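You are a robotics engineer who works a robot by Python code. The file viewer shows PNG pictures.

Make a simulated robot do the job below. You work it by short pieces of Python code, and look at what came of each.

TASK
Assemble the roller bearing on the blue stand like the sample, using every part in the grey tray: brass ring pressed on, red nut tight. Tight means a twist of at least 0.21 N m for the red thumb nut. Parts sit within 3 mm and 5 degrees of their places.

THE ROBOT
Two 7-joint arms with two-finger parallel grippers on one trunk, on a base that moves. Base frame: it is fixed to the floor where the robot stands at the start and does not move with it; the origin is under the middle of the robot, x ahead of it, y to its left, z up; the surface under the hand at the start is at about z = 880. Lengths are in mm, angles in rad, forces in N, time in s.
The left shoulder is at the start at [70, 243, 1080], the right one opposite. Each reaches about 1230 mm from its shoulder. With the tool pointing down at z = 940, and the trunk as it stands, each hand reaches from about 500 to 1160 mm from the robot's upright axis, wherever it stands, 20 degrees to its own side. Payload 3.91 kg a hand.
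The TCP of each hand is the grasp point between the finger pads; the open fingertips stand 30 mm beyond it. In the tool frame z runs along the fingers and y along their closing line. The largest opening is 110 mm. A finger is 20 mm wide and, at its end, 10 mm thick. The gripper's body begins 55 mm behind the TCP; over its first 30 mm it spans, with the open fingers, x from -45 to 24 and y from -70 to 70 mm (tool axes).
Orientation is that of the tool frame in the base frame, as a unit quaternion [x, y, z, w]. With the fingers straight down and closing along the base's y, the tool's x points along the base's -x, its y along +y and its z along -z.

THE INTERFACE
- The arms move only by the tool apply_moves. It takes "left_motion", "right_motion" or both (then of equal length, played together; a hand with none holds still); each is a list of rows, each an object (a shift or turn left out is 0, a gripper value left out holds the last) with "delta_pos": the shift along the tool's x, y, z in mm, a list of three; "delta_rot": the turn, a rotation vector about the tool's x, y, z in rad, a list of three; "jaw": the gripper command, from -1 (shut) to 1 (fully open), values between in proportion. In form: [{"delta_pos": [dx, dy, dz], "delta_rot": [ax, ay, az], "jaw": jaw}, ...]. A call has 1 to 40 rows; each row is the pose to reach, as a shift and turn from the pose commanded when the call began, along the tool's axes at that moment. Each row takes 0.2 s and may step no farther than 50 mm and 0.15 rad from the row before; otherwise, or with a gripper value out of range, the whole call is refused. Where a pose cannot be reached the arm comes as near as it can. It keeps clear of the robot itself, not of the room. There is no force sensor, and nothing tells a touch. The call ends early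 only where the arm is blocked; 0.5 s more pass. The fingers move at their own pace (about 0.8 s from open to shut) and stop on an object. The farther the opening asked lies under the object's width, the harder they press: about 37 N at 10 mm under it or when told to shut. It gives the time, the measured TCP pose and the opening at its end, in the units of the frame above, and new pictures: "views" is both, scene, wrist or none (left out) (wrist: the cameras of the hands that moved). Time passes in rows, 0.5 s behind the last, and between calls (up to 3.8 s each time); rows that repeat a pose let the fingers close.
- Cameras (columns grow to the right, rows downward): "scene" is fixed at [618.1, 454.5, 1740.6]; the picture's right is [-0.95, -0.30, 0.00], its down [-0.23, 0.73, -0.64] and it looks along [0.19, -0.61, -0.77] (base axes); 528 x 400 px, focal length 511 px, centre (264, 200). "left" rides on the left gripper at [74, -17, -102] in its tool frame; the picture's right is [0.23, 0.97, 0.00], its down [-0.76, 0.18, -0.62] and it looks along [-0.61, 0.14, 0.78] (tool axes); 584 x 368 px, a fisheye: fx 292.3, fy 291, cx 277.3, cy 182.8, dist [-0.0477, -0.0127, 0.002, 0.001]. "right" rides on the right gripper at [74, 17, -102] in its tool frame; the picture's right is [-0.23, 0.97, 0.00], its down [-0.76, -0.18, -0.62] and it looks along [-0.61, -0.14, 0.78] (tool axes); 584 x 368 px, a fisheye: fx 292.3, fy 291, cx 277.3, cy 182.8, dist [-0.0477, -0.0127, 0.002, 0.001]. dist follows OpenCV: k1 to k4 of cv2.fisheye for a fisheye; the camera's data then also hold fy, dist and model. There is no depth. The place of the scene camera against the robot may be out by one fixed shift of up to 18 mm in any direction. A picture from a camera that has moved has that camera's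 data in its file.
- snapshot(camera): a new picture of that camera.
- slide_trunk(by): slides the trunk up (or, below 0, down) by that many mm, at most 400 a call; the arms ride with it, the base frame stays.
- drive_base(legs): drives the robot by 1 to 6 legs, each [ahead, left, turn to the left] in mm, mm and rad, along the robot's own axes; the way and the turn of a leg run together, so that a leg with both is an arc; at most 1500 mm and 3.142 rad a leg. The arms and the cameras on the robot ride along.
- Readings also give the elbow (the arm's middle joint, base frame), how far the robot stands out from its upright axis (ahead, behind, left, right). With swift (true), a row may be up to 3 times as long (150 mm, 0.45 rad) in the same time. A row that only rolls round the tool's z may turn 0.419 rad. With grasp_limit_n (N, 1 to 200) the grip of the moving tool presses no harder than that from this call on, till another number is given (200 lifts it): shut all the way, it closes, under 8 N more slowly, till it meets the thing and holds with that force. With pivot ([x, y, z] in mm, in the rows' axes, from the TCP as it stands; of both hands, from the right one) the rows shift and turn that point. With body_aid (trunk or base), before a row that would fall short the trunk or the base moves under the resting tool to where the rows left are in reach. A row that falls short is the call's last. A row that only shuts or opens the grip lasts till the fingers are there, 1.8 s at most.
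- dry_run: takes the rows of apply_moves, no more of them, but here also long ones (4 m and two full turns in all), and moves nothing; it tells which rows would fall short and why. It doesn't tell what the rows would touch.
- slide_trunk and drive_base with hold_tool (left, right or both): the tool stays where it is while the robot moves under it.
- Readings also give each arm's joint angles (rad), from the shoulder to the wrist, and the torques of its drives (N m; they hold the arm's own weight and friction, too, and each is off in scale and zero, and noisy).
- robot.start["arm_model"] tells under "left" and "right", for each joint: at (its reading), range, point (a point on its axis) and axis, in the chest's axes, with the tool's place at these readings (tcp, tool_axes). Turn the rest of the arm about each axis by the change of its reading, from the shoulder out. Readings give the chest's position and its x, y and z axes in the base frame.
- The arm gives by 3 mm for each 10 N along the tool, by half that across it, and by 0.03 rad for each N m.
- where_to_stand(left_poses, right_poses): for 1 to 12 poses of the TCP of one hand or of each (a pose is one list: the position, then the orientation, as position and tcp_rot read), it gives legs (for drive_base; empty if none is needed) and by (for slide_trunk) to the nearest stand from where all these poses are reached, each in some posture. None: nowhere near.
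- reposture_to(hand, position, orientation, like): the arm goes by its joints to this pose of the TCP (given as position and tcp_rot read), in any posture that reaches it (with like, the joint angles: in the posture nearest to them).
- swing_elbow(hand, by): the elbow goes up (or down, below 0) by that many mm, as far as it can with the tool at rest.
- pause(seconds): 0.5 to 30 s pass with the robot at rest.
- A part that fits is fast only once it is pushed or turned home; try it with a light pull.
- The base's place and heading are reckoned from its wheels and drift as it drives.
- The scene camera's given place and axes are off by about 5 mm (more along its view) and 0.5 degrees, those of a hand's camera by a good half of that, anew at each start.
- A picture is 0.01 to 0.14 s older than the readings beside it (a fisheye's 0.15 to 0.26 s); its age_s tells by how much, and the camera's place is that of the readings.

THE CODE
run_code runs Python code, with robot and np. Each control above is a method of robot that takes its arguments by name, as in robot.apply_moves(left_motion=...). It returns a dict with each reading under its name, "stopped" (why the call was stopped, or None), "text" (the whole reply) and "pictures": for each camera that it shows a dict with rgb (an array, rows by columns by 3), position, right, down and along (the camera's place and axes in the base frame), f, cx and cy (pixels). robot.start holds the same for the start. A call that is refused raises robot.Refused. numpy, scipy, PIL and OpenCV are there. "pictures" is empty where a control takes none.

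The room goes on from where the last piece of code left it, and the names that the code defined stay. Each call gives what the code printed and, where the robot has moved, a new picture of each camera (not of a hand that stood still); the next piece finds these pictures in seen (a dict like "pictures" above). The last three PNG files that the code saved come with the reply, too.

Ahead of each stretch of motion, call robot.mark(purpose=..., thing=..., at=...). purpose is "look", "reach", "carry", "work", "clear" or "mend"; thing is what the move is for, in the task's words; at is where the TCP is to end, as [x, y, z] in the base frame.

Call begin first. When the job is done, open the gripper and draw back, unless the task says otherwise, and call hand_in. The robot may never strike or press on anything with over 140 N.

Request:
begin()

```text
The code runs in /workdir/runs/start0.
time: 0.0
left_position: [587.0, 261.1, 1231.7]
left_tcp_rot: [0.0, 1.0, 0.001, -0.002]
left_width: 110.0
left_joint angles: [1.892, 0.96, -1.222, 2.03, -1.103, 2.011, -1.932]
left_joint torques: [25.33, -6.36, 10.46, -5.74, -0.21, 0.08, -0.19]
left_elbow: [386.1, 664.4, 1200.1]
right_position: [664.0, -336.0, 1222.4]
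right_tcp_rot: [0.0, 1.0, 0.0, -0.001]
right_width: 110.1
right_joint angles: [1.902, 1.009, -1.318, 1.866, -1.225, 2.012, -2.183]
right_joint torques: [38.65, -12.71, 11.97, -4.67, 0.22, 0.24, 0.17]
right_elbow: [368.7, -678.8, 1191.8]
trunk travel left (down, up): [-525.0, 415.0]
robot x, y, heading: [-0.5, 0.1, 0.002]
stands out: [729.0, 270.0, 756.0, 772.0]
chest position: [8.8, -1.1, 1079.7]
chest axes: [[1.0, 0.0, -0.0083], [0.0, 1.0, 0.0003], [0.0083, -0.0003, 1.0]]
at 0 s; pictures: scene, right, left
```

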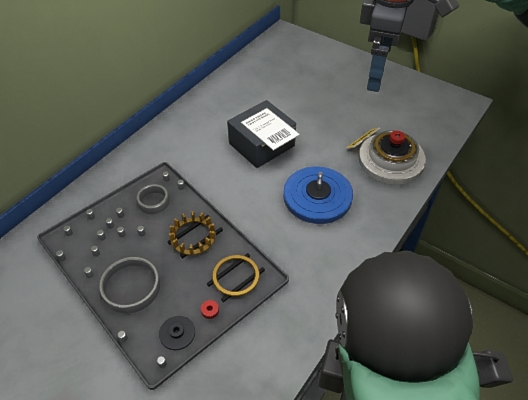

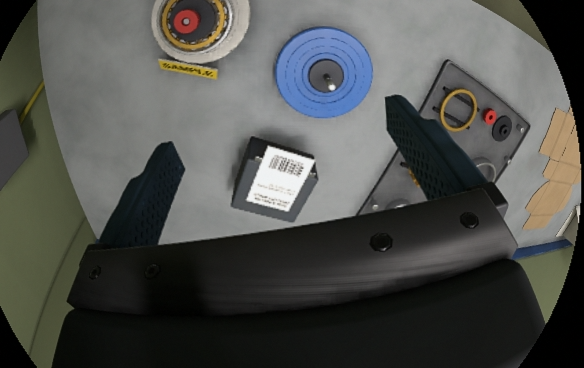

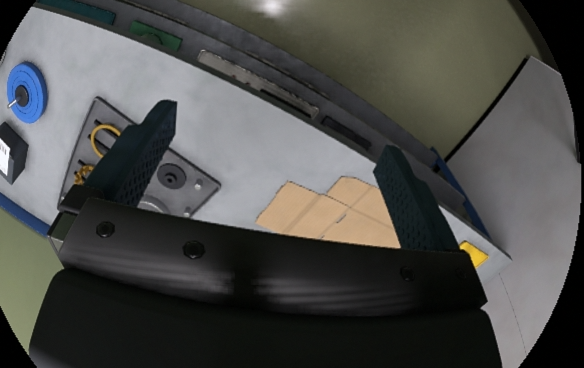

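```python
import cv2, json
from PIL import Image
print(robot.start.keys())
for k,v in robot.start['pictures'].items():
    print(k,{a:(b if a!='rgb' else b.shape) for a,b in v.items()})
print(robot.start['arm_model'])
def crop(p,box,s,name):
    im=Image.fromarray(p['rgb'] if isinstance(p,dict) else p).crop(box)
    im=im.resize((int(im.width*s),int(im.height*s)),Image.BICUBIC); im.save(name); return im
P0=robot.start['pictures']
crop(P0['scene'],(30,150,300,400),4,'a.png')
crop(P0['scene'],(270,110,440,235),6,'b.png')
crop(P0['right'],(130,0,400,130),4,'c.png')
```

```text
dict_keys(['stopped', 'text', 'time', 'left_position', 'left_tcp_rot', 'left_width', 'left_joint angles', 'left_joint torques', 'left_elbow', 'right_position', 'right_tcp_rot', 'right_width', 'right_joint angles', 'right_joint torques', 'right_elbow', 'trunk travel left (down, up)', 'robot x, y, heading', 'stands out', 'chest position', 'chest axes', 'pictures', 'arm_model'])
scene {'position': array([ 618.1,  454.5, 1740.6]), 'right': array([-0.9525, -0.3046,  0.    ]), 'down': array([-0.2342,  0.7323, -0.6395]), 'along': array([ 0.1948, -0.6091, -0.7688]), 'f': 511.3, 'cx': 264.0, 'cy': 200.0, 'age_s': 0.022, 'rgb': (400, 528, 3)}
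right {'position': array([ 589.6, -319.5, 1325.6]), 'right': array([ 0.2277,  0.9737, -0.0016]), 'down': array([ 0.7627, -0.1774,  0.6218]), 'along': array([ 0.6053, -0.1428, -0.7831]), 'f': 292.3, 'cx': 277.3, 'cy': 182.8, 'fy': 291.0, 'dist': array([-0.0477, -0.0127,  0.002 ,  0.001 ]), 'model': 'fisheye', 'age_s': 0.22, 'rgb': (368, 584, 3)}
left {'position': array([ 513.8,  244.2, 1334.9]), 'right': array([-2.268e-01,  9.739e-01,  4.000e-04]), 'down': array([0.7613, 0.1769, 0.6238]), 'along': array([ 0.6074,  0.1418, -0.7816]), 'f': 292.3, 'cx': 277.3, 'cy': 182.8, 'fy': 291.0, 'dist': array([-0.0477, -0.0127,  0.002 ,  0.001 ]), 'model': 'fisheye', 'age_s': 0.239, 'rgb': (368, 584, 3)}
{'left': {'at': [1.89141, 0.96028, -1.22191, 2.03034, -1.10322, 2.01079, -1.9319], 'range': [[-1.15192, 2.96706], [-0.40143, 2.56563], [-2.56563, 2.56563], [0.03491, 2.51327], [-2.86234, 2.86234], [-2.00713, 2.00713], [-3.00197, 3.00197]], 'point': [[61.0, 156.2, 1.2], [61.0, 242.9, 1.2], [149.0, 375.8, 31.2], [377.3, 666.0, 122.5], [455.6, 549.2, 206.9], [562.0, 262.0, 353.2], [562.9, 262.0, 298.2]], 'axis': [[0.0, -1.0, 0.0003], [-0.3231, 0.0003, 0.9464], [-0.5426, -0.8194, -0.185], [0.5687, -0.1963, -0.7987], [-0.3134, 0.8461, -0.4311], [0.9352, 0.3538, 0.0146], [-0.0157, 0.0003, 0.9999]], 'slides': [False, False, False, False, False, False, False], 'tcp': [565.0, 262.0, 163.3], 'tool_axes': [[-0.9999, -0.0005, -0.0157], [-0.0005, 1.0, -0.0003], [0.0157, -0.0003, -0.9999]]}, 'right': {'at': [1.90223, 1.00845, -1.3179, 1.86576, -1.22452, 2.01236, -2.18341], 'range': [[-1.15192, 2.96706], [-0.40143, 2.56563], [-2.56563, 2.56563], [0.03491, 2.51327], [-2.86234, 2.86234], [-2.00713, 2.00713], [-3.00197, 3.00197]], 'point': [[61.0, -155.5, 1.3], [61.0, -242.1, 1.3], [142.5, -379.4, 30.2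], [358.4, -680.5, 116.4], [465.6, -586.8, 197.7], [639.8, -335.6, 345.4], [640.7, -335.6, 290.4]], 'axis': [[0.0, -1.0, 0.0003], [0.3332, -0.0003, -0.9428], [0.5027, -0.846, 0.1779], [-0.5222, -0.1331, 0.8424], [0.5131, 0.7399, 0.435], [-0.818, 0.5751, -0.0133], [0.0158, -0.0007, -0.9999]], 'slides': [False, False, False, False, False, False, False], 'tcp': [642.8, -335.7, 155.4], 'tool_axes': [[-0.9999, 0.0001, -0.0158], [0.0001, 1.0, -0.0007], [0.0158, -0.0007, -0.9999]]}}
at 0 s; pictures: a.png, b.png, c.png
```

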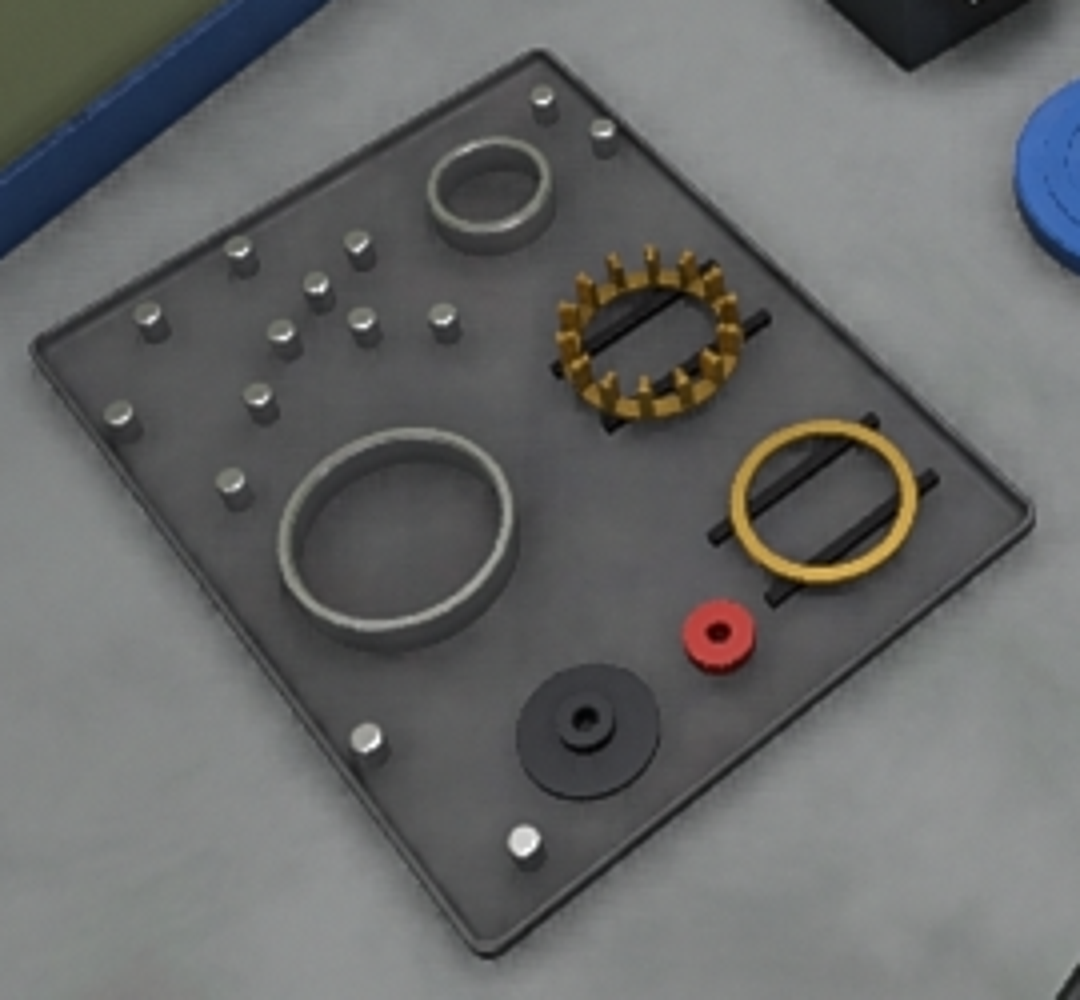

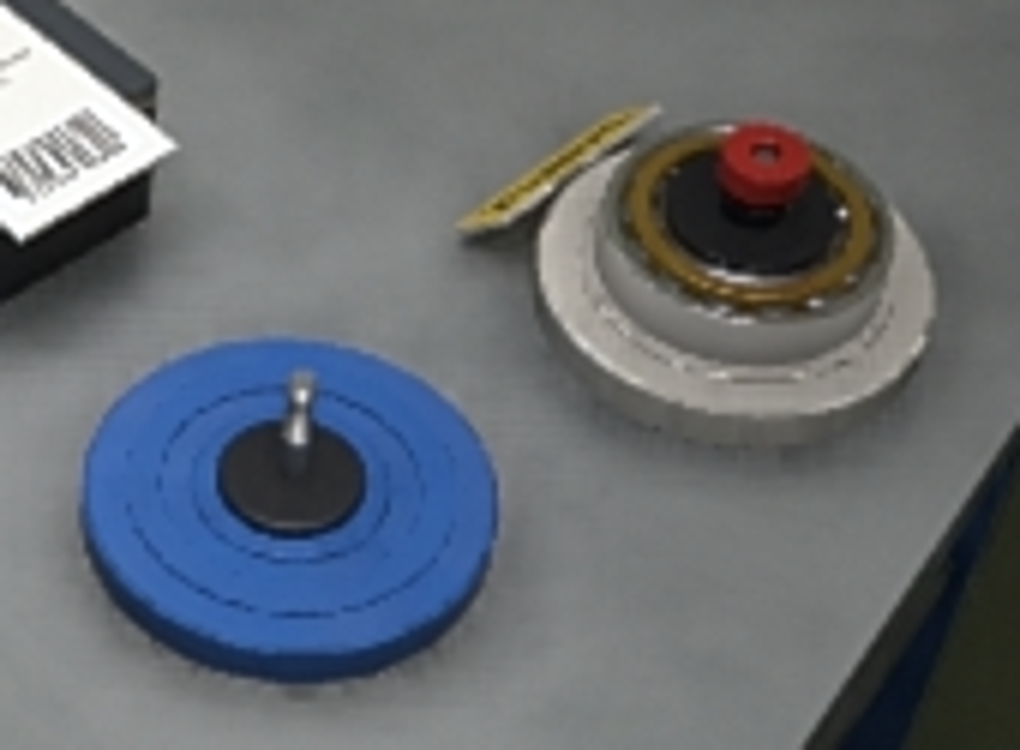

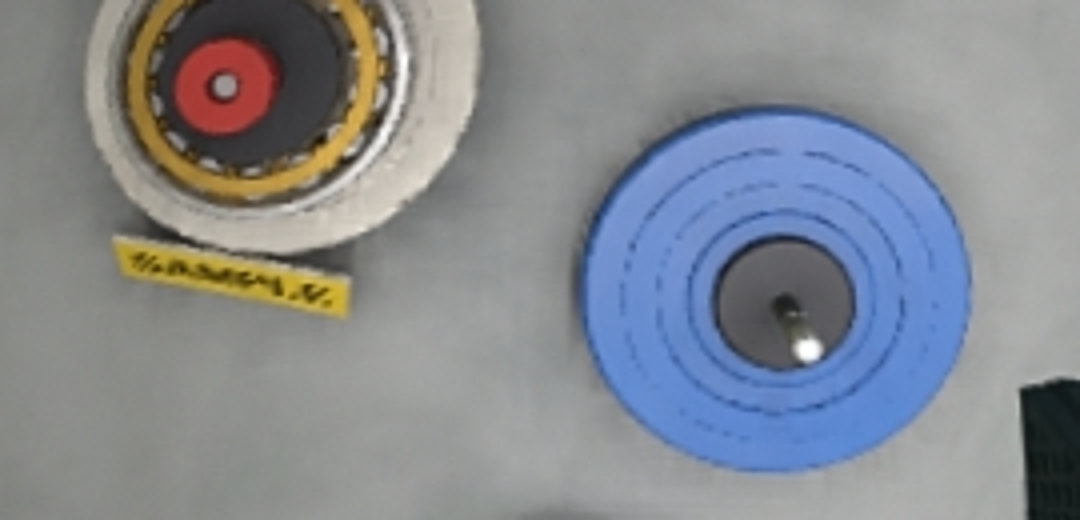

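```python
from scipy.spatial.transform import Rotation as Rot
from scipy.optimize import least_squares
def camR(p): return np.array([p['right'],p['down'],p['along']],float).T
def ray(p,uv):
    uv=np.atleast_2d(np.array(uv,float))
    if p.get('model')=='fisheye':
        x=(uv[:,0]-p['cx'])/p['f']; y=(uv[:,1]-p['cy'])/p['fy']
        td=np.hypot(x,y); th=td.copy(); k=p['dist']
        for i in range(12):
            t2=th*th
            g=th*(1+k[0]*t2+k[1]*t2**2+k[2]*t2**3+k[3]*t2**4)-td
            dg=1+3*k[0]*t2+5*k[1]*t2**2+7*k[2]*t2**3+9*k[3]*t2**4
            th=th-g/dg
        s=np.sin(th)/np.maximum(td,1e-9)
        d=np.c_[x*s,y*s,np.cos(th)]
    else:
        d=np.c_[(uv[:,0]-p['cx'])/p['f'],(uv[:,1]-p['cy'])/p['f'],np.ones(len(uv))]
    d=d@camR(p).T
    return d/np.linalg.norm(d,axis=1)[:,None]
def proj(p,X):
    X=np.atleast_2d(np.array(X,float))
    c=(X-p['position'])@np.linalg.inv(camR(p)).T
    if p.get('model')=='fisheye':
        r=np.hypot(c[:,0],c[:,1]); th=np.arctan2(r,c[:,2]); k=p['dist']; t2=th*th
        td=th*(1+k[0]*t2+k[1]*t2**2+k[2]*t2**3+k[3]*t2**4)
        s=td/np.maximum(r,1e-9)
        return np.c_[p['cx']+p['f']*c[:,0]*s,p['cy']+p['fy']*c[:,1]*s]
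    return np.c_[p['cx']+p['f']*c[:,0]/c[:,2],p['cy']+p['f']*c[:,1]/c[:,2]]
def onz(p,uv,z):
    d=ray(p,uv); t=(z-p['position'][2])/d[:,2]
    return p['position']+d*t[:,None]
def tri(obs):
    A=np.zeros((3,3));b=np.zeros(3)
    for p,uv in obs:
        d=ray(p,uv)[0]; M=np.eye(3)-np.outer(d,d); A+=M; b+=M@p['position']
    X=np.linalg.solve(A,b)
    return X,[np.round(proj(p,X)[0]-uv,1) for p,uv in obs]
np.set_printoptions(precision=2,suppress=True,linewidth=160)
S=P0['scene'];Rr=P0['right'];L=P0['left']
print('stud top',tri([(S,(270+303/6,110+380/6)),(Rr,(130+808/4,349/4)),(L,(10,105))]))
print('stud top',tri([(S,(270+303/6,110+380/6)),(Rr,(130+808/4,349/4))]))
print('stand boss',tri([(S,(270+292/6,110+475/6)),(Rr,(130+785/4,303/4)),(L,(23,96))]))
print('stand boss RL',tri([(Rr,(130+785/4,303/4)),(L,(23,96))]))
print('sample nut',tri([(S,(270+766/6,110+151/6)),(Rr,(130+225/4,86/4))]))
print('nut',tri([(S,(30+719/4,150+632/4)),(Rr,(490,116))]))
print('cap',tri([(S,(30+586/4,150+718/4)),(Rr,(505,129)),(L,(170,178))]))
for n,uv in dict(inner=(490,185),cage=(648,335),brass=(824,500),outer=(397,530),nut=(719,632),cap=(586,718)).items():
    print(n,onz(S,(30+uv[0]/4,150+uv[1]/4),895))
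rl=[(543,97),(603,130),(239,250),(358,243),(317,285),(149,316),(282,333),(362,321),(443,317),(119,414),(258,397),(231,482),(367,738),(524,840)]
print(onz(S,[(30+u/4,150+v/4) for u,v in rl],897))
print(onz(S,[(30+u/4,150+v/4) for u,v in [(540,50),(35,350),(488,955),(1035,515)]],885))
crop(P0['right'],(350,40,584,230),4,'a.png')
crop(P0['left'],(0,40,240,230),4,'b.png')
```

```text
stud top (array([ 732.42, -276.47,  950.72]), [array([-2.4, -0.4]), array([ 0.6, -1.2]), array([-0.7, -1.4])])
stud top (array([ 730.23, -277.15,  952.17]), [array([-1.2, -0.9]), array([ 0. , -2.3])])
stand boss (array([ 732.65, -276.09,  901.46]), [array([-2.5, -0.7]), array([ 1.1, -0.1]), array([-0.5, -2.5])])
stand boss RL (array([ 736.51, -277.06,  899.28]), [array([0.7, 1.9]), array([ 0. , -1.4])])
sample nut (array([ 592.11, -440.18,  953.55]), [array([-0.9, -0.2]), array([-0.3, -1.4])])
nut (array([851.22,  57.69, 892.51]), [array([-0.8, -0.6]), array([ 0.1, -0.9])])
cap (array([890.9 , 113.77, 893.46]), [array([ 0. , -1.5]), array([0.2, 0.3]), array([ 1.1, -0.8])])
inner [[1065.44 -151.99  895.  ]]
cage [[944.94 -85.46 895.  ]]
brass [[826.52 -20.94 895.  ]]
outer [[1013.79   56.26  895.  ]]
nut [[848.61  59.62 895.  ]]
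cap [[889.27 116.99 895.  ]]
[[1064.33 -218.29  897.  ]
 [1022.33 -205.74  897.  ]
 [1170.53  -69.65  897.  ]
 [1113.17  -92.93  897.  ]
 [1120.15  -61.47  897.  ]
 [1192.37  -17.41  897.  ]
 [1122.1   -28.6   897.  ]
 [1086.91  -47.8   897.  ]
 [1048.61  -62.71  897.  ]
 [1174.09   39.83  897.  ]
 [1113.86    9.96  897.  ]
 [1101.28   57.66  897.  ]
 [ 976.59  155.85  897.  ]
 [ 890.96  177.12  897.  ]]
[[1087.92 -261.17  885.  ]
 [1244.55   12.7   885.  ]
 [ 888.    222.87  885.  ]
 [ 729.2   -49.66  885.  ]]
at 0 s; pictures: a.png, b.png
```

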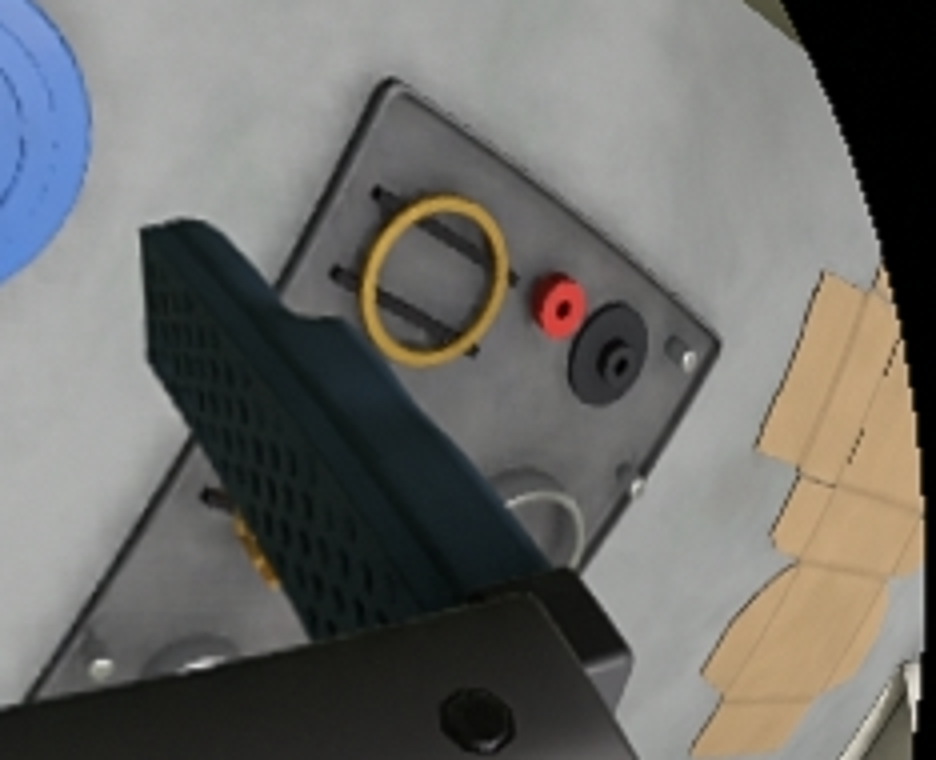

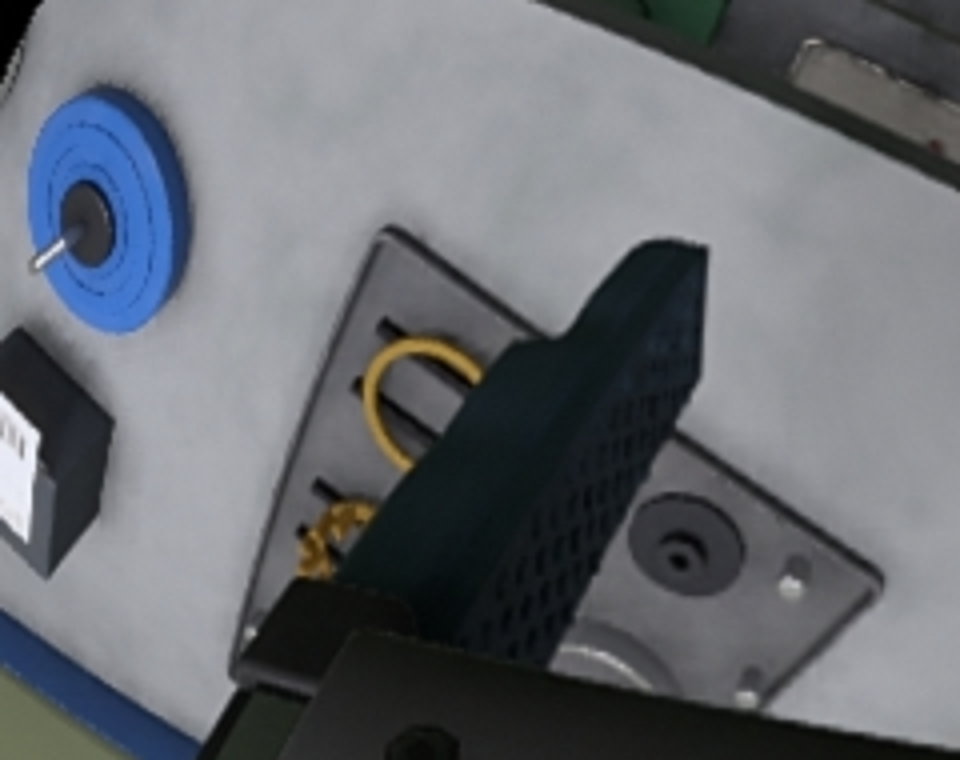

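```python
def fitc(P):
    A=np.c_[2*P[:,0],2*P[:,1],np.ones(len(P))]; b=P[:,0]**2+P[:,1]**2
    s=np.linalg.lstsq(A,b,rcond=None)[0]; r=np.sqrt(s[2]+s[0]**2+s[1]**2)
    return np.array([s[0],s[1],r]),np.std(np.hypot(P[:,0]-s[0],P[:,1]-s[1]))
def sa(l): return [(30+u/4,150+v/4) for u,v in l]
def sb(l): return [(270+u/6,110+v/6) for u,v in l]
print('table edge',onz(S,[(491,100),(445,170),(395,250),(297,398),(280,20)],880))
print('wall',onz(S,[(280,20),(0,236)],880))
print('outer',fitc(onz(S,sa([(278,550),(310,472),(410,427),(490,455),(516,510),(470,596),(378,632),(305,606)]),903)))
print('inner',fitc(onz(S,sa([(427,192),(450,152),(497,138),(540,153),(553,180),(528,218),(482,231),(440,217)]),903)))
print('brass',fitc(onz(S,sa([(730,500),(760,440),(825,419),(893,445),(919,500),(890,558),(823,582),(755,555)]),895)))
print('cap',fitc(onz(S,sa([(516,735),(540,682),(592,662),(645,688),(660,730),(635,780),(585,797),(535,778)]),886)))
print('nut',fitc(onz(S,sa([(684,633),(719,600),(755,631),(719,665)]),895)))
print('stand',fitc(onz(S,sb([(83,490),(150,378),(290,337),(440,385),(497,490),(440,605),(290,655),(140,600)]),896)))
print('boss',fitc(onz(S,sb([(217,475),(292,418),(367,475),(292,532)]),900)))
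print('box',onz(S,[(227,121),(265,100),(296,122),(299,135),(274,151),(257,148)],935))
q0=[0,1,0,0]
for ps in ([[732,-276,930]+q0,[1192,-17,915]+q0,[890,177,915]+q0,[1064,-218,915]+q0,[1174,40,915]+q0],):
    print(robot.where_to_stand(right_poses=ps)['text'])
```

```text
table edge [[ 374.42 -732.08  880.  ]
 [ 466.71 -439.78  880.  ]
 [ 543.42 -182.7   880.  ]
 [ 654.19  162.25  880.  ]
 [1009.79 -932.85  880.  ]]
wall [[1009.79 -932.85  880.  ]
 [1326.73   31.23  880.  ]]
outer (array([1011.23,   57.76,   55.04]), np.float64(0.35011497419887255))
inner (array([1061.65, -147.11,   33.06]), np.float64(0.4239146525210778))
brass (array([826.84, -22.13,  45.25]), np.float64(0.6582196762892387))
cap (array([889.19, 117.76,  32.24]), np.float64(0.8754116654237195))
nut (array([848.37,  59.59,  16.35]), np.float64(0.13554670361308394))
stand (array([ 726.5 , -274.16,   75.51]), np.float64(1.6553347863024221))
boss (array([ 727.22, -277.36,   27.33]), np.float64(0.11944782703444147))
box [[ 978.72 -387.43  935.  ]
 [ 916.88 -487.75  935.  ]
 [ 823.23 -433.47  935.  ]
 [ 804.85 -392.75  935.  ]
 [ 844.25 -325.73  935.  ]
 [ 883.28 -323.22  935.  ]]
legs: [[300.0, 150.0, 0.0]]
by: 0.0
at 0 s; pictures: scene
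```

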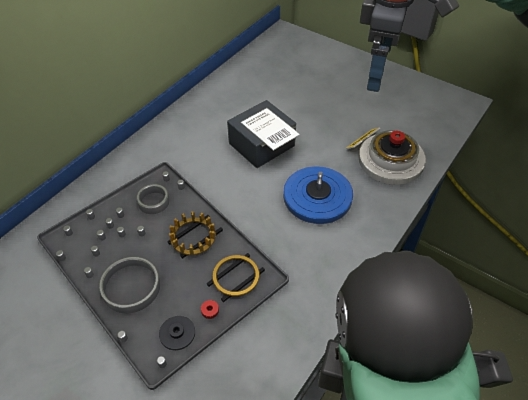

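```python
nv=np.array([0.954,-0.299]);tv=np.array([0.299,0.954])
def nt(P): P=np.atleast_2d(P); return np.c_[P[:,:2]@nv,P[:,:2]@tv]
print('wall foot z0',nt(onz(L,[(528,56),(445,160),(555,70)],0)))
print('table left end',nt(onz(L,[(510,260),(490,290),(400,185),(200,80)],880)))
crop(L,(0,0,584,368),2,'a.png')
R0=np.diag([-1.,1,-1])
def Ryaw(psi): return Rot.from_euler('z',psi).as_matrix()@R0
def rows_from(p0,Rc,poses,jaws=None):
    rows=[]
    for i,(p,R) in enumerate(poses):
        r={'delta_pos':(Rc.T@(np.array(p)-p0)).tolist(),'delta_rot':Rot.from_matrix(Rc.T@R).as_rotvec().tolist()}
        if jaws is not None and jaws[i] is not None: r['jaw']=float(jaws[i])
        rows.append(r)
    return rows
st=robot.start
p0=np.array(st['right_position']);Rc=Rot.from_quat(st['right_tcp_rot']).as_matrix()
def torob(P,n=170,t=330): a=nt(np.array(P))[0]; return [a[0]-n,a[1]-t,P[2]]
pts=[([732,-276,940],0),([1192,-17,915],0),([1192,-17,990],0),([890,177,915],0),([1064,-218,915],0),([1174,40,915],0),([732,-276,940],0.7),([732,-276,940],-1),([732,-276,940],-2.4)]
r=robot.dry_run(right_motion=rows_from(p0,Rc,[(torob(P),Ryaw(y)) for P,y in pts]))
print(r['text'])
```

```text
wall foot z0 [[-341.05 1762.39]
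 [ 639.6  1744.07]
 [-547.96 2101.24]]
table left end [[ 596.24 1598.3 ]
 [ 780.43 1763.58]
 [ 600.95  801.7 ]
 [ 606.56  350.33]]
every row is in reach
at 0 s; pictures: scene, a.png
```

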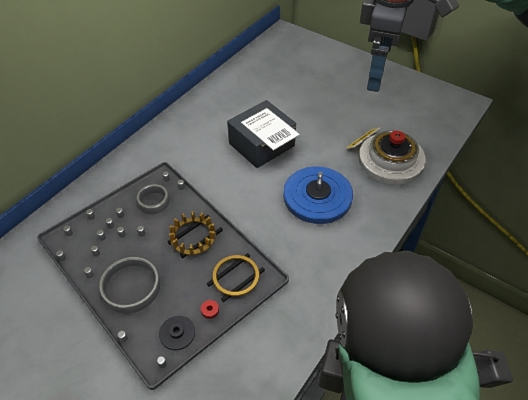

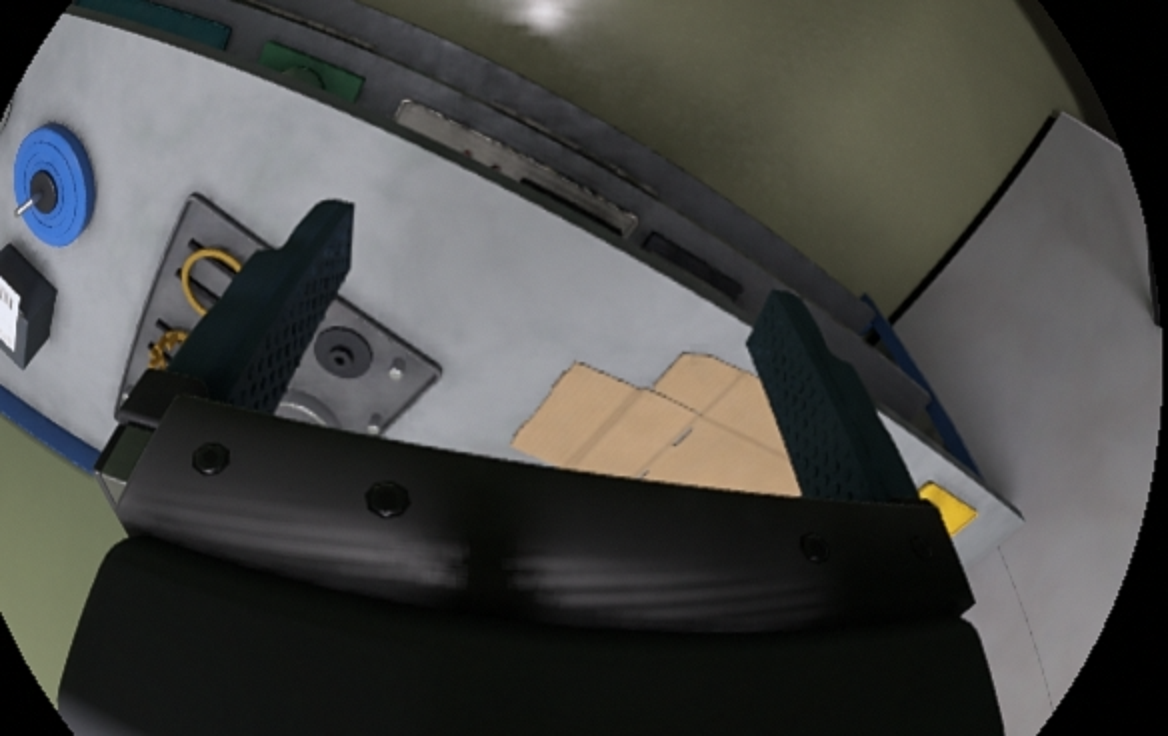

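```python
th=-0.304
tgt=170*nv+330*tv
c,s=np.cos(-th/2),np.sin(-th/2)
al=np.array([c*tgt[0]-s*tgt[1],s*tgt[0]+c*tgt[1]])/(np.sin(th/2)/(th/2))
print(tgt,al)
robot.mark(purpose='reach',thing='parts in the grey tray',at=[795,-255,1222])
r=robot.drive_base(legs=[[float(al[0]),float(al[1]),th]])
print(r['text'])
last=r
```

```text
[260.85 263.99] [218.71 301.6 ]
time: 3.0
left_position: [893.8, 333.0, 1231.9]
left_tcp_rot: [0.155, 0.988, 0.001, -0.002]
left_width: 110.0
left_joint angles: [1.89, 0.96, -1.222, 2.03, -1.103, 2.011, -1.932]
left_joint torques: [25.45, -6.33, 10.52, -5.36, -0.11, 0.03, -0.05]
left_elbow: [829.8, 776.4, 1198.3]
right_position: [784.9, -258.4, 1221.6]
right_tcp_rot: [0.156, 0.988, 0.0, -0.001]
right_width: 110.1
right_joint angles: [1.901, 1.009, -1.318, 1.866, -1.223, 2.012, -2.183]
right_joint torques: [41.08, -10.84, 11.32, -4.75, 0.41, 0.46, 0.18]
right_elbow: [398.9, -498.7, 1189.9]
trunk travel left (down, up): [-525.0, 415.0]
robot x, y, heading: [256.3, 262.4, -0.31]
stands out: [730.0, 270.0, 756.0, 771.0]
chest position: [265.3, 261.3, 1081.0]
chest axes: [[0.9519, -0.3063, -0.0087], [0.3063, 0.9519, 0.0001], [0.0082, -0.0028, 1.0]]
at 3 s; pictures: scene, right, left
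```

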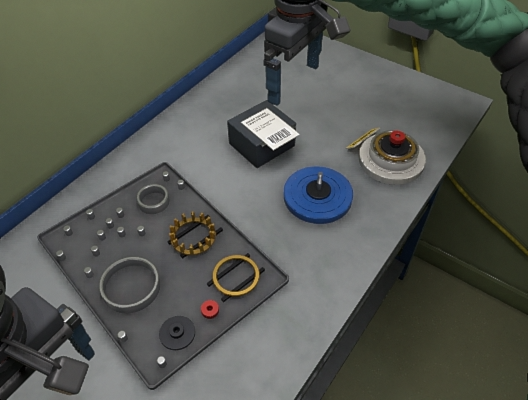

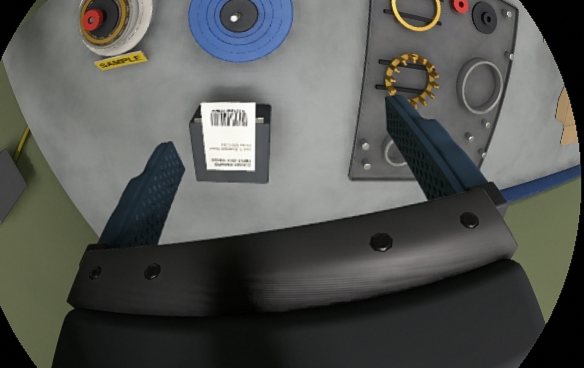

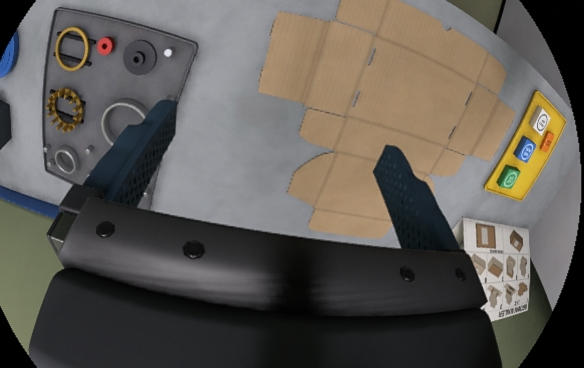

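```python
from scipy.spatial.transform import Slerp
P1=dict(seen)
LOG=[]
def meas(r=None):
    r=r or last
    return np.array(r['right_position'],float),Rot.from_quat(r['right_tcp_rot']).as_matrix()
def yawof(R): 
    M=R@R0.T; return np.arctan2(M[1,0]-M[0,1],M[0,0]+M[1,1])
def fakecam(p,R):
    d=dict(Rr); 
    pr,Rq=meas(robot.start)
    d['position']=np.array(p)+R@Rq.T@(Rr['position']-pr)
    for k in('right','down','along'): d[k]=R@Rq.T@Rr[k]
    return d
def circ(c,r,z,n=90):
    a=np.linspace(0,2*np.pi,n+1); return np.c_[c[0]+r*np.cos(a),c[1]+r*np.sin(a),np.full(n+1,z)]
def overlay(p,curves,box=None,s=4,name='a.png',pts=None,gamma=1.0):
    im=p['rgb']
    if gamma!=1: im=(255*(im/255.)**gamma).astype(np.uint8)
    if box is None: box=(0,0,im.shape[1],im.shape[0])
    box=[int(b) for b in box]
    I=np.array(Image.fromarray(im).crop(box).resize(((box[2]-box[0])*s,(box[3]-box[1])*s),Image.BICUBIC))
    cols=[(255,0,0),(0,255,0),(255,255,0),(0,255,255),(255,0,255)]
    for i,c in enumerate(curves):
        uv=(proj(p,c)+0.5-box[:2])*s-0.5
        for q in uv: cv2.circle(I,(int(round(q[0])),int(round(q[1]))),1,cols[i%5],-1)
    if pts is not None:
        for i,q in enumerate(pts):
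            q=(np.array(q)+0.5-box[:2])*s-0.5
            cv2.drawMarker(I,(int(round(q[0])),int(round(q[1]))),(255,0,0),cv2.MARKER_CROSS,8,1)
    if name: Image.fromarray(I).save(name)
    return I
R1=P1['right']
print(tri([(Rr,(130+808/4,349/4)),(R1,(234,18))]), onz(R1,(238,15),901))
fc=fakecam([668,-312,1015],Ryaw(-0.48)); fc['rgb']=R1['rgb']
overlay(fc,[circ((734,-277),75,896),circ((734,-277),27,900),circ((594,-440),75,896),circ((594,-440),53,920),circ((594,-440),16,954)],s=2)
crop(R1,(60,0,310,90),4,'b.png')
crop(R1,(340,0,540,190),5,'c.png')
```

```text
(array([ 721.32, -280.06,  981.76]), [array([ 0.7, -0.7]), array([-0.4,  0.9])]) [[ 719.89 -285.51  901.  ]]
at 3 s; pictures: a.png, b.png, c.png
```

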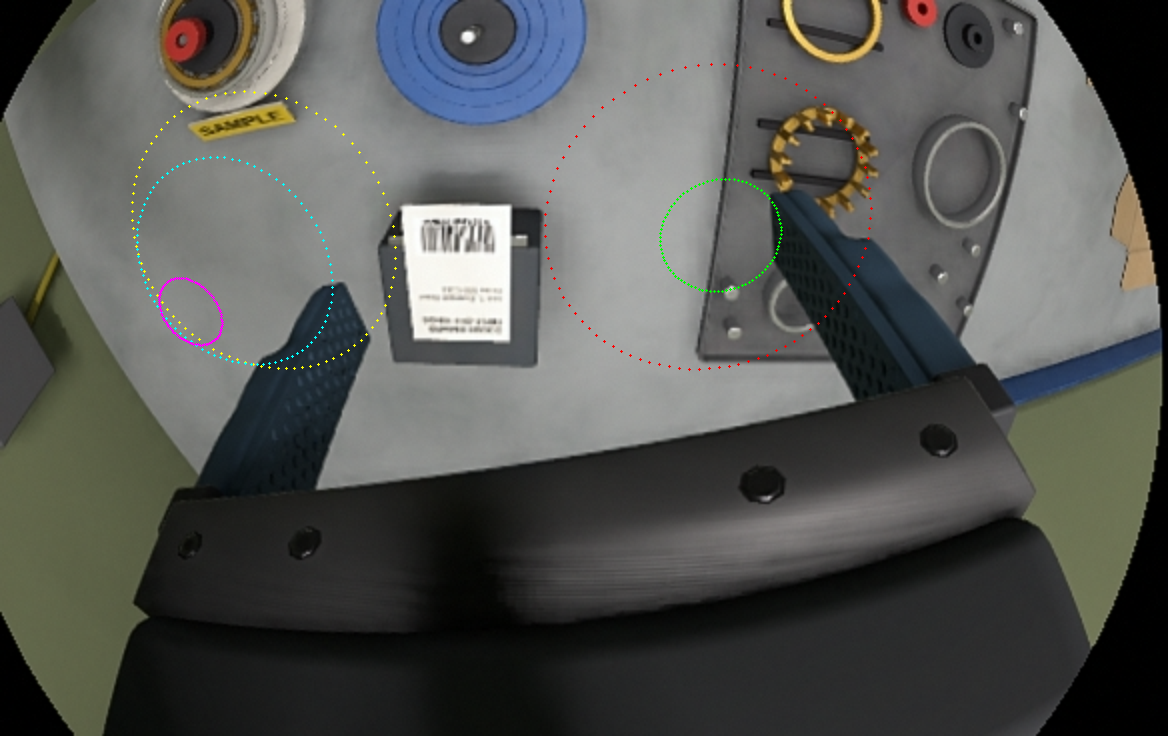

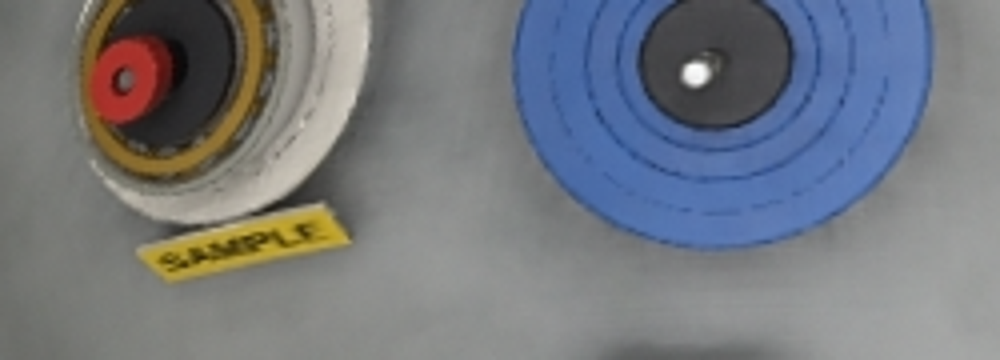

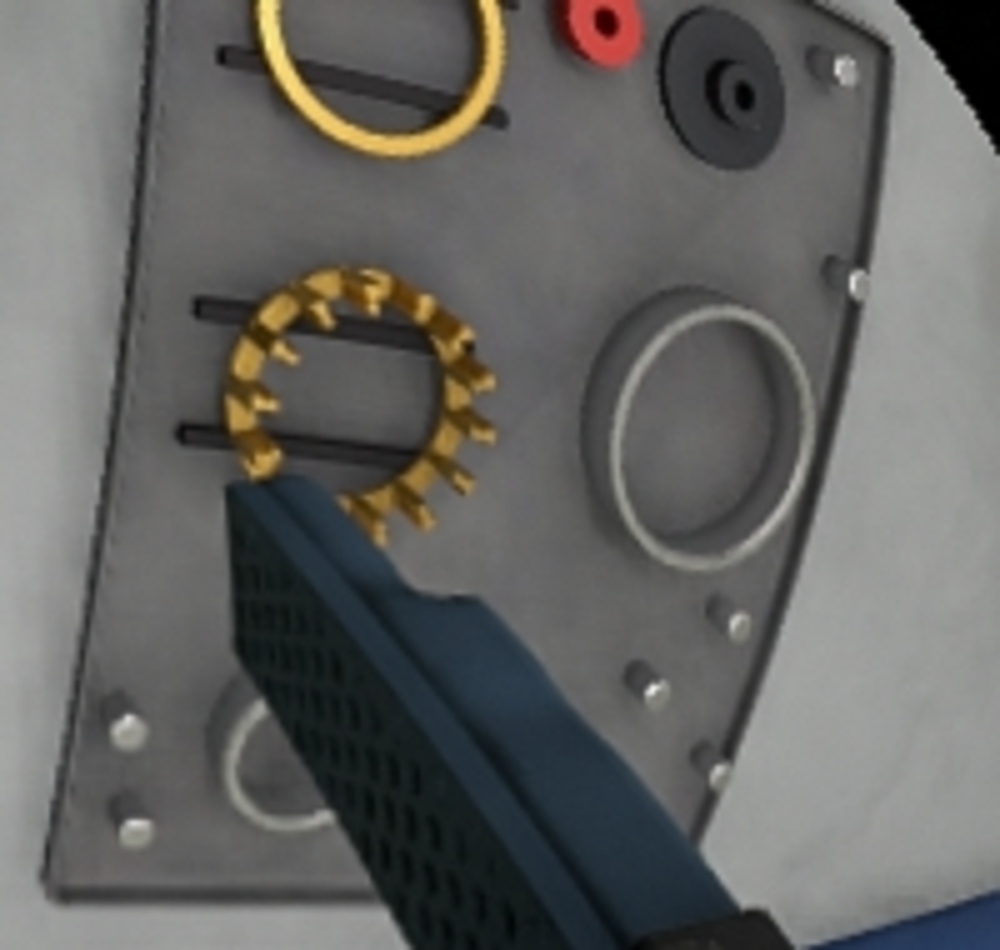

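```python
def jawof(w): return float(np.clip(w/55.-1,-1,1))
class St: pass
G=St(); G.p,G.R=meas(); G.w=110.
def path(p0,Ra,wps,vmax=45.,wmax=0.14,blend=25.,ease=True,nmin=1):
    # wps: list of (pos,R). returns list of (pos,R,s) sampled along a corner-rounded path
    Ps=[np.array(p0,float)]+[np.array(w[0],float) for w in wps]; Rs=[Ra]+[w[1] for w in wps]
    dense=[];dr=[];seg=[]
    for i in range(len(wps)):
        d=np.linalg.norm(Ps[i+1]-Ps[i]); rv=Rot.from_matrix(Rs[i].T@Rs[i+1]).as_rotvec()
        n=int(max(d/1.0,np.linalg.norm(rv)/0.003,2))
        for k in range(n):
            dense.append(Ps[i]+(Ps[i+1]-Ps[i])*k/n); dr.append(Rs[i]@Rot.from_rotvec(rv*k/n).as_matrix()); seg.append(i+k/n)
    dense.append(Ps[-1]);dr.append(Rs[-1]);seg.append(len(wps))
    D=np.array(dense);N=len(D)
    if blend>0 and len(wps)>1:
        D2=D.copy()
        for k in range(N):
            h=int(min(blend,k,N-1-k))
            if h>0: D2[k]=D[k-h:k+h+1].mean(0)
        D=D2
    RR=Rot.from_matrix(np.array(dr))
    dt=np.maximum(np.linalg.norm(np.diff(D,axis=0),axis=1)/vmax,(RR[:-1].inv()*RR[1:]).magnitude()/wmax)+1e-9
    T=np.r_[0,np.cumsum(dt)]; tot=T[-1]
    if ease and tot>1.2:
        n=max(int(np.ceil(tot+1.0)),nmin); w=np.ones(n); w[0]=0.6; w[-1]=0.4
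    else:
        n=max(int(np.ceil(tot)),nmin,1); w=np.ones(n)
    ts=np.cumsum(w)/w.sum()*tot
    out=[]
    for t in ts:
        k=np.interp(t,T,np.arange(N)); k0=min(int(k),N-2); f=k-k0
        out.append((D[k0]*(1-f)+D[k0+1]*f,dr[min(int(round(k)),N-1)],np.interp(k,np.arange(N),seg)))
    return out
def report(r):
    p,R=meas(r); e=Rot.from_matrix(R@G.R.T).as_rotvec()
    print('t %.1f'%r['time'],'stopped',r['stopped'],'pos',p,'err',p-G.p,'yaw %.3f'%yawof(R),'rot err mrad',np.round(e*1000,1),'w',r['right_width'])
    print('   q',r['right_joint angles'],'tau',r['right_joint torques'],'chest z',r['chest position'][2])
def send(poses,ws=None,views='none',quiet=False,**kw):
    global last
    for a in range(0,len(poses),40):
        ch=poses[a:a+40]
        js=None if ws is None else [None if w is None else jawof(w) for w in ws[a:a+40]]
        rows=rows_from(G.p,G.R,[(c[0],c[1]) for c in ch],js)
        r=robot.apply_moves(right_motion=rows,views=views,**kw); last=r
        G.p,G.R=np.array(ch[-1][0],float),ch[-1][1]
        if r['stopped']:
            print(r['text']); report(r); raise RuntimeError('stopped')
    if not quiet: report(r)
    return r
def go(wps,w=None,wat=0.0,**kw):
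    pk={k:kw.pop(k) for k in list(kw) if k in('vmax','wmax','blend','ease','nmin')}
    wps=[(p,Ryaw(y) if np.isscalar(y) else y) for p,y in wps]
    ps=path(G.p,G.R,wps,**pk)
    ws=None if w is None else [w if c[2]>=wat else None for c in ps]
    return send(ps,ws,**kw)
def snap(tag,cam='right'):
    r=robot.snapshot(camera=cam); p=r['pictures'][cam]
    if cam=='right':
        p=dict(p); 
        rr=r if 'right_position' in r else last
        p['tp'],p['tR']=meas(rr); p['w']=rr['right_width']; p['tag']=tag; LOG.append(p)
    return p
robot.mark(purpose='look',thing='sample and blue stand',at=[678,-297,1012])
go([([678,-297,1012],-0.48)])
V1=snap('stand look')
print(robot.snapshot(camera='right')['text'])
crop(V1,(200,10,440,210),5,'a.png');crop(V1,(20,10,220,200),5,'b.png')
```

```text
t 5.6 stopped None pos [ 679.2 -296.2 1015.9] err [1.2 0.8 3.9] yaw -0.481 rot err mrad [ 1.5 -2.4 -0.7] w 110.1
   q [1.836, 1.337, -1.574, 2.204, -1.375, 1.735, -2.089] tau [29.44, -12.77, 11.88, -4.13, 0.3, 0.25, 0.22] chest z 1076.8
taken
at 6 s; pictures: scene, right, a.png, b.png
```

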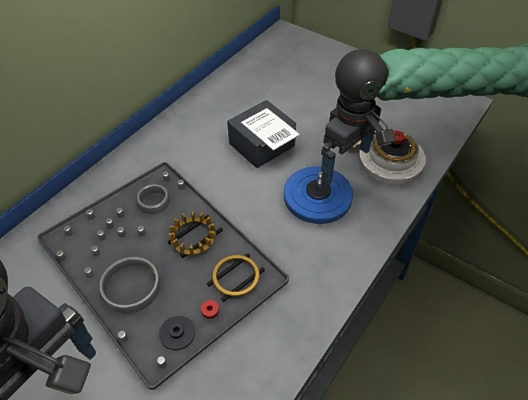

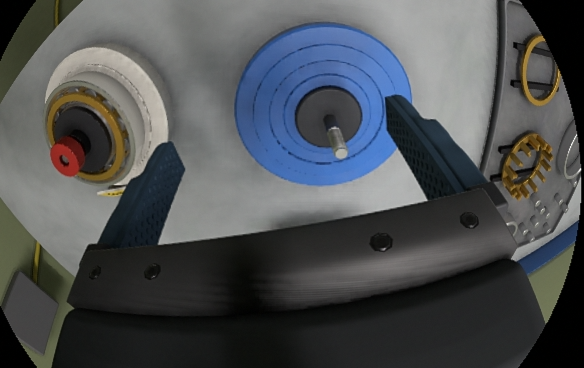

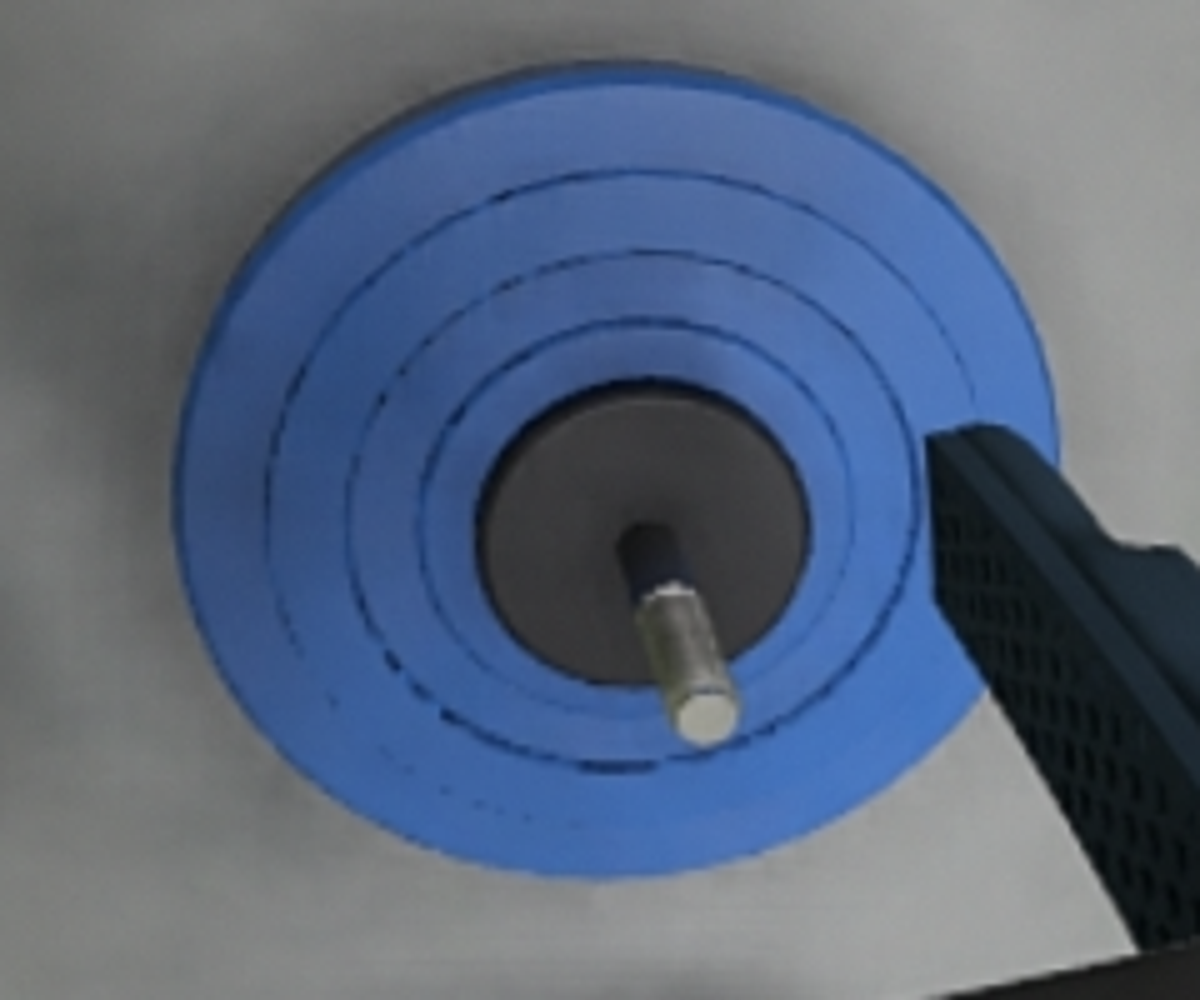

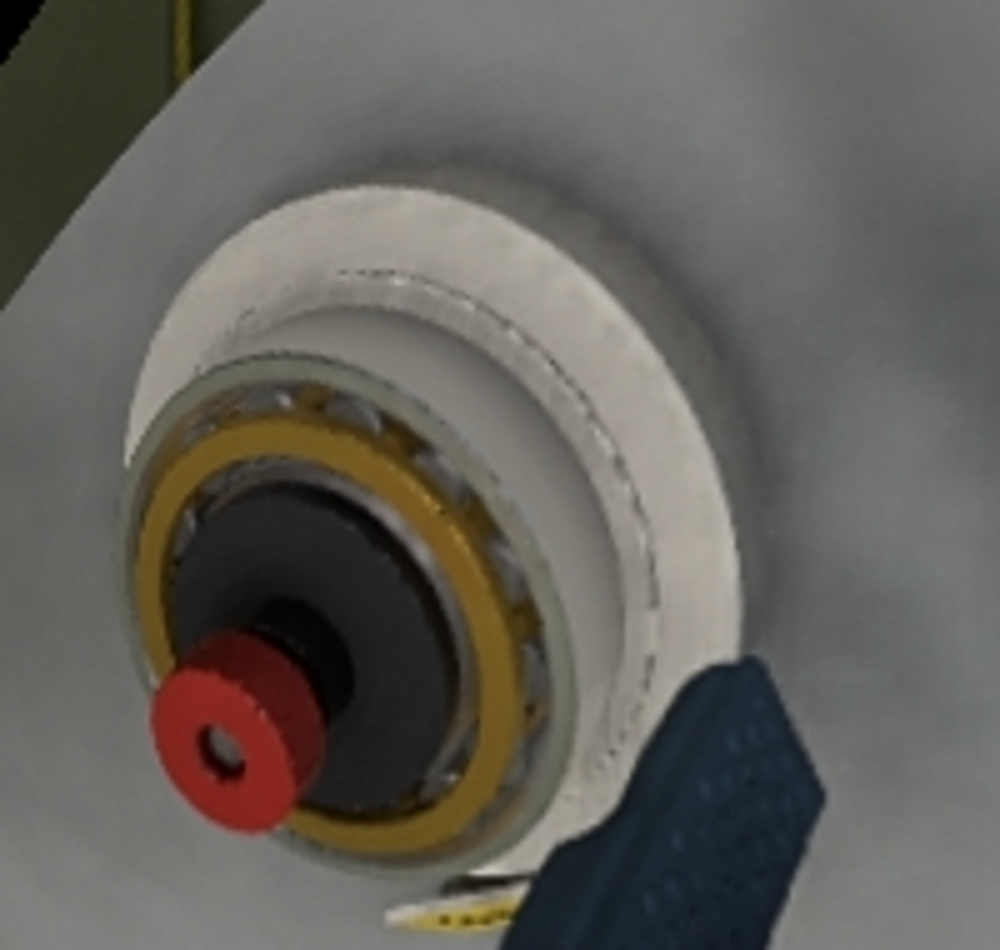

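```python
def snap(tag,cam='right',n=4):
    ps=[robot.snapshot(camera=cam)['pictures'][cam] for i in range(n)]
    p=dict(ps[-1]); p['f32']=np.mean([q['rgb'].astype(np.float32) for q in ps],0); p['rgb']=np.clip(p['f32']+0.5,0,255).astype(np.uint8)
    p['sd']=float(np.std(ps[0]['rgb'].astype(float)-ps[-1]['rgb'])); p['posall']=np.array([q['position'] for q in ps])
    if cam=='right':
        p['tp'],p['tR']=meas(last); p['w']=last['right_width']; p['tag']=tag; LOG.append(p)
    return p
LOG.clear()
V1=snap('stand look',n=6); print(V1['sd'],V1['posall'],V1['age_s'])
print(V1['tR'].T@(V1['position']-V1['tp']),V1['tR'].T@camR(V1))
pr,Rq=meas(robot.start); print(Rq.T@(Rr['position']-pr),Rq.T@camR(Rr))
from scipy.ndimage import map_coordinates,gaussian_filter
def fimg(p): return p['f32'] if 'f32' in p else p['rgb'].astype(np.float32)
def edges(p,X,mode='grad',hw=3.,ch=None,sign=0,minc=2.,cen=None):
    # X: 3D curve points; search along image normal (outward from curve centroid)
    uv=proj(p,X); t=np.gradient(uv,axis=0); t/=np.linalg.norm(t,axis=1)[:,None]; n=np.c_[t[:,1],-t[:,0]]
    c=uv.mean(0) if cen is None else proj(p,cen)[0]
    if np.sum((uv-c)*n)<0: n=-n
    I=fimg(p); I=I@np.array(ch if ch is not None else [1/3,1/3,1/3])
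    s=np.arange(-hw-1,hw+1.01,0.125); out=[];idx=[]
    for i in range(len(uv)):
        if not(2<uv[i,0]<I.shape[1]-3 and 2<uv[i,1]<I.shape[0]-3): continue
        pr=np.mean([map_coordinates(I,(uv[i]+n[i]*s[:,None]+t[i]*o)[:,::-1].T,order=1) for o in(-1,0,1)],0)
        pr=gaussian_filter(pr,4,mode='nearest')
        if mode=='grad':
            g=np.gradient(pr)*8; g=g*sign if sign else abs(g)
        elif mode=='dark': g=np.gradient(np.gradient(pr))*64
        else: g=-np.gradient(np.gradient(pr))*64
        k=8+np.argmax(g[8:-8])
        if g[k]<minc or k==8 or k==len(s)-9: continue
        d=(g[k-1]-g[k+1])/(2*(g[k-1]-2*g[k]+g[k+1])) 
        out.append(uv[i]+n[i]*(s[k]+d*0.125)); idx.append(i)
    return np.array(out).reshape(-1,2),np.array(idx)
def rfit(p,uv,z,r=None):
    P=onz(p,uv,z); c=fitc(P)[0]
    if r is None:
        f=least_squares(lambda x:np.hypot(P[:,0]-x[0],P[:,1]-x[1])-x[2],c,loss='cauchy',f_scale=0.25); return f.x,np.median(abs(f.fun)),len(P)
    f=least_squares(lambda x:np.hypot(P[:,0]-x[0],P[:,1]-x[1])-r,c[:2],loss='cauchy',f_scale=0.25); return np.r_[f.x,r],np.median(abs(f.fun)),len(P)
def va(l,o=(200,10),s=5): return [((u+0.5)/s-0.5+o[0],(v+0.5)/s-0.5+o[1]) for u,v in l]
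print('stud top',tri([(V1,va([(707,718)])[0]),(R1,va([(695,73)],(60,0),4)[0])]))
print('stud foot',tri([(V1,va([(647,548)])[0]),(R1,va([(712,62)],(60,0),4)[0])]))
print('nut top',tri([(V1,va([(222,748)],(20,10))[0]),(R1,va([(124,78)],(60,0),4)[0])]))
for nm,l in dict(rim=[(185,500),(300,205),(640,85),(950,235),(1055,450),(850,815),(600,880),(300,770)],c3=[(267,500),(500,195),(640,171),(900,280),(970,390),(295,650),(560,820)],c2=[(348,510),(500,290),(650,252),(915,480),(770,730),(620,768),(450,715)],c1=[(420,520),(460,410),(640,320),(850,490),(620,720),(480,665)],boss=[(483,540),(530,435),(650,392),(770,440),(807,530),(620,688),(520,640)]).items():
    print(nm,rfit(V1,va(l),896))
crop(V1,(20,30,180,195),7,'b.png')
crop(V1,(470,20,584,230),5,'c.png')
```

```text
2.091233004851305 [[ 620.5 -247.9 1119.5]
 [ 620.5 -247.9 1119.5]
 [ 620.5 -247.9 1119.5]
 [ 620.5 -247.9 1119.5]
 [ 620.5 -247.9 1119.5]
 [ 620.5 -247.9 1119.5]] 0.231
[  74.23   15.93 -103.67] [[-0.23 -0.76 -0.61]
 [ 0.97 -0.18 -0.14]
 [ 0.   -0.62  0.78]]
[  74.61   16.5  -103.05] [[-0.23 -0.76 -0.61]
 [ 0.97 -0.18 -0.14]
 [ 0.   -0.62  0.78]]
stud top (array([ 720.06, -281.4 ,  968.36]), [array([-0.6,  0.4]), array([ 0.3, -0.2])])
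stud foot (array([ 719.82, -282.14,  920.11]), [array([-1. ,  0.7]), array([ 0.6, -0.4])])
nut top (array([ 584.23, -436.87,  969.93]), [array([-0.7, -0.1]), array([0.4, 0.2])])
rim (array([ 727.94, -284.19,   77.59]), np.float64(0.3538494034326831), 8)
c3 (array([ 727.86, -283.92,   63.18]), np.float64(0.14082079483902277), 7)
c2 (array([ 728.3 , -283.98,   49.67]), np.float64(0.06933999622118847), 7)
c1 (array([ 728.36, -284.33,   37.88]), np.float64(0.28236419676152735), 6)
boss (array([ 731.48, -284.91,   28.55]), np.float64(0.08052807433509912), 7)
at 6 s; pictures: b.png, c.png
```

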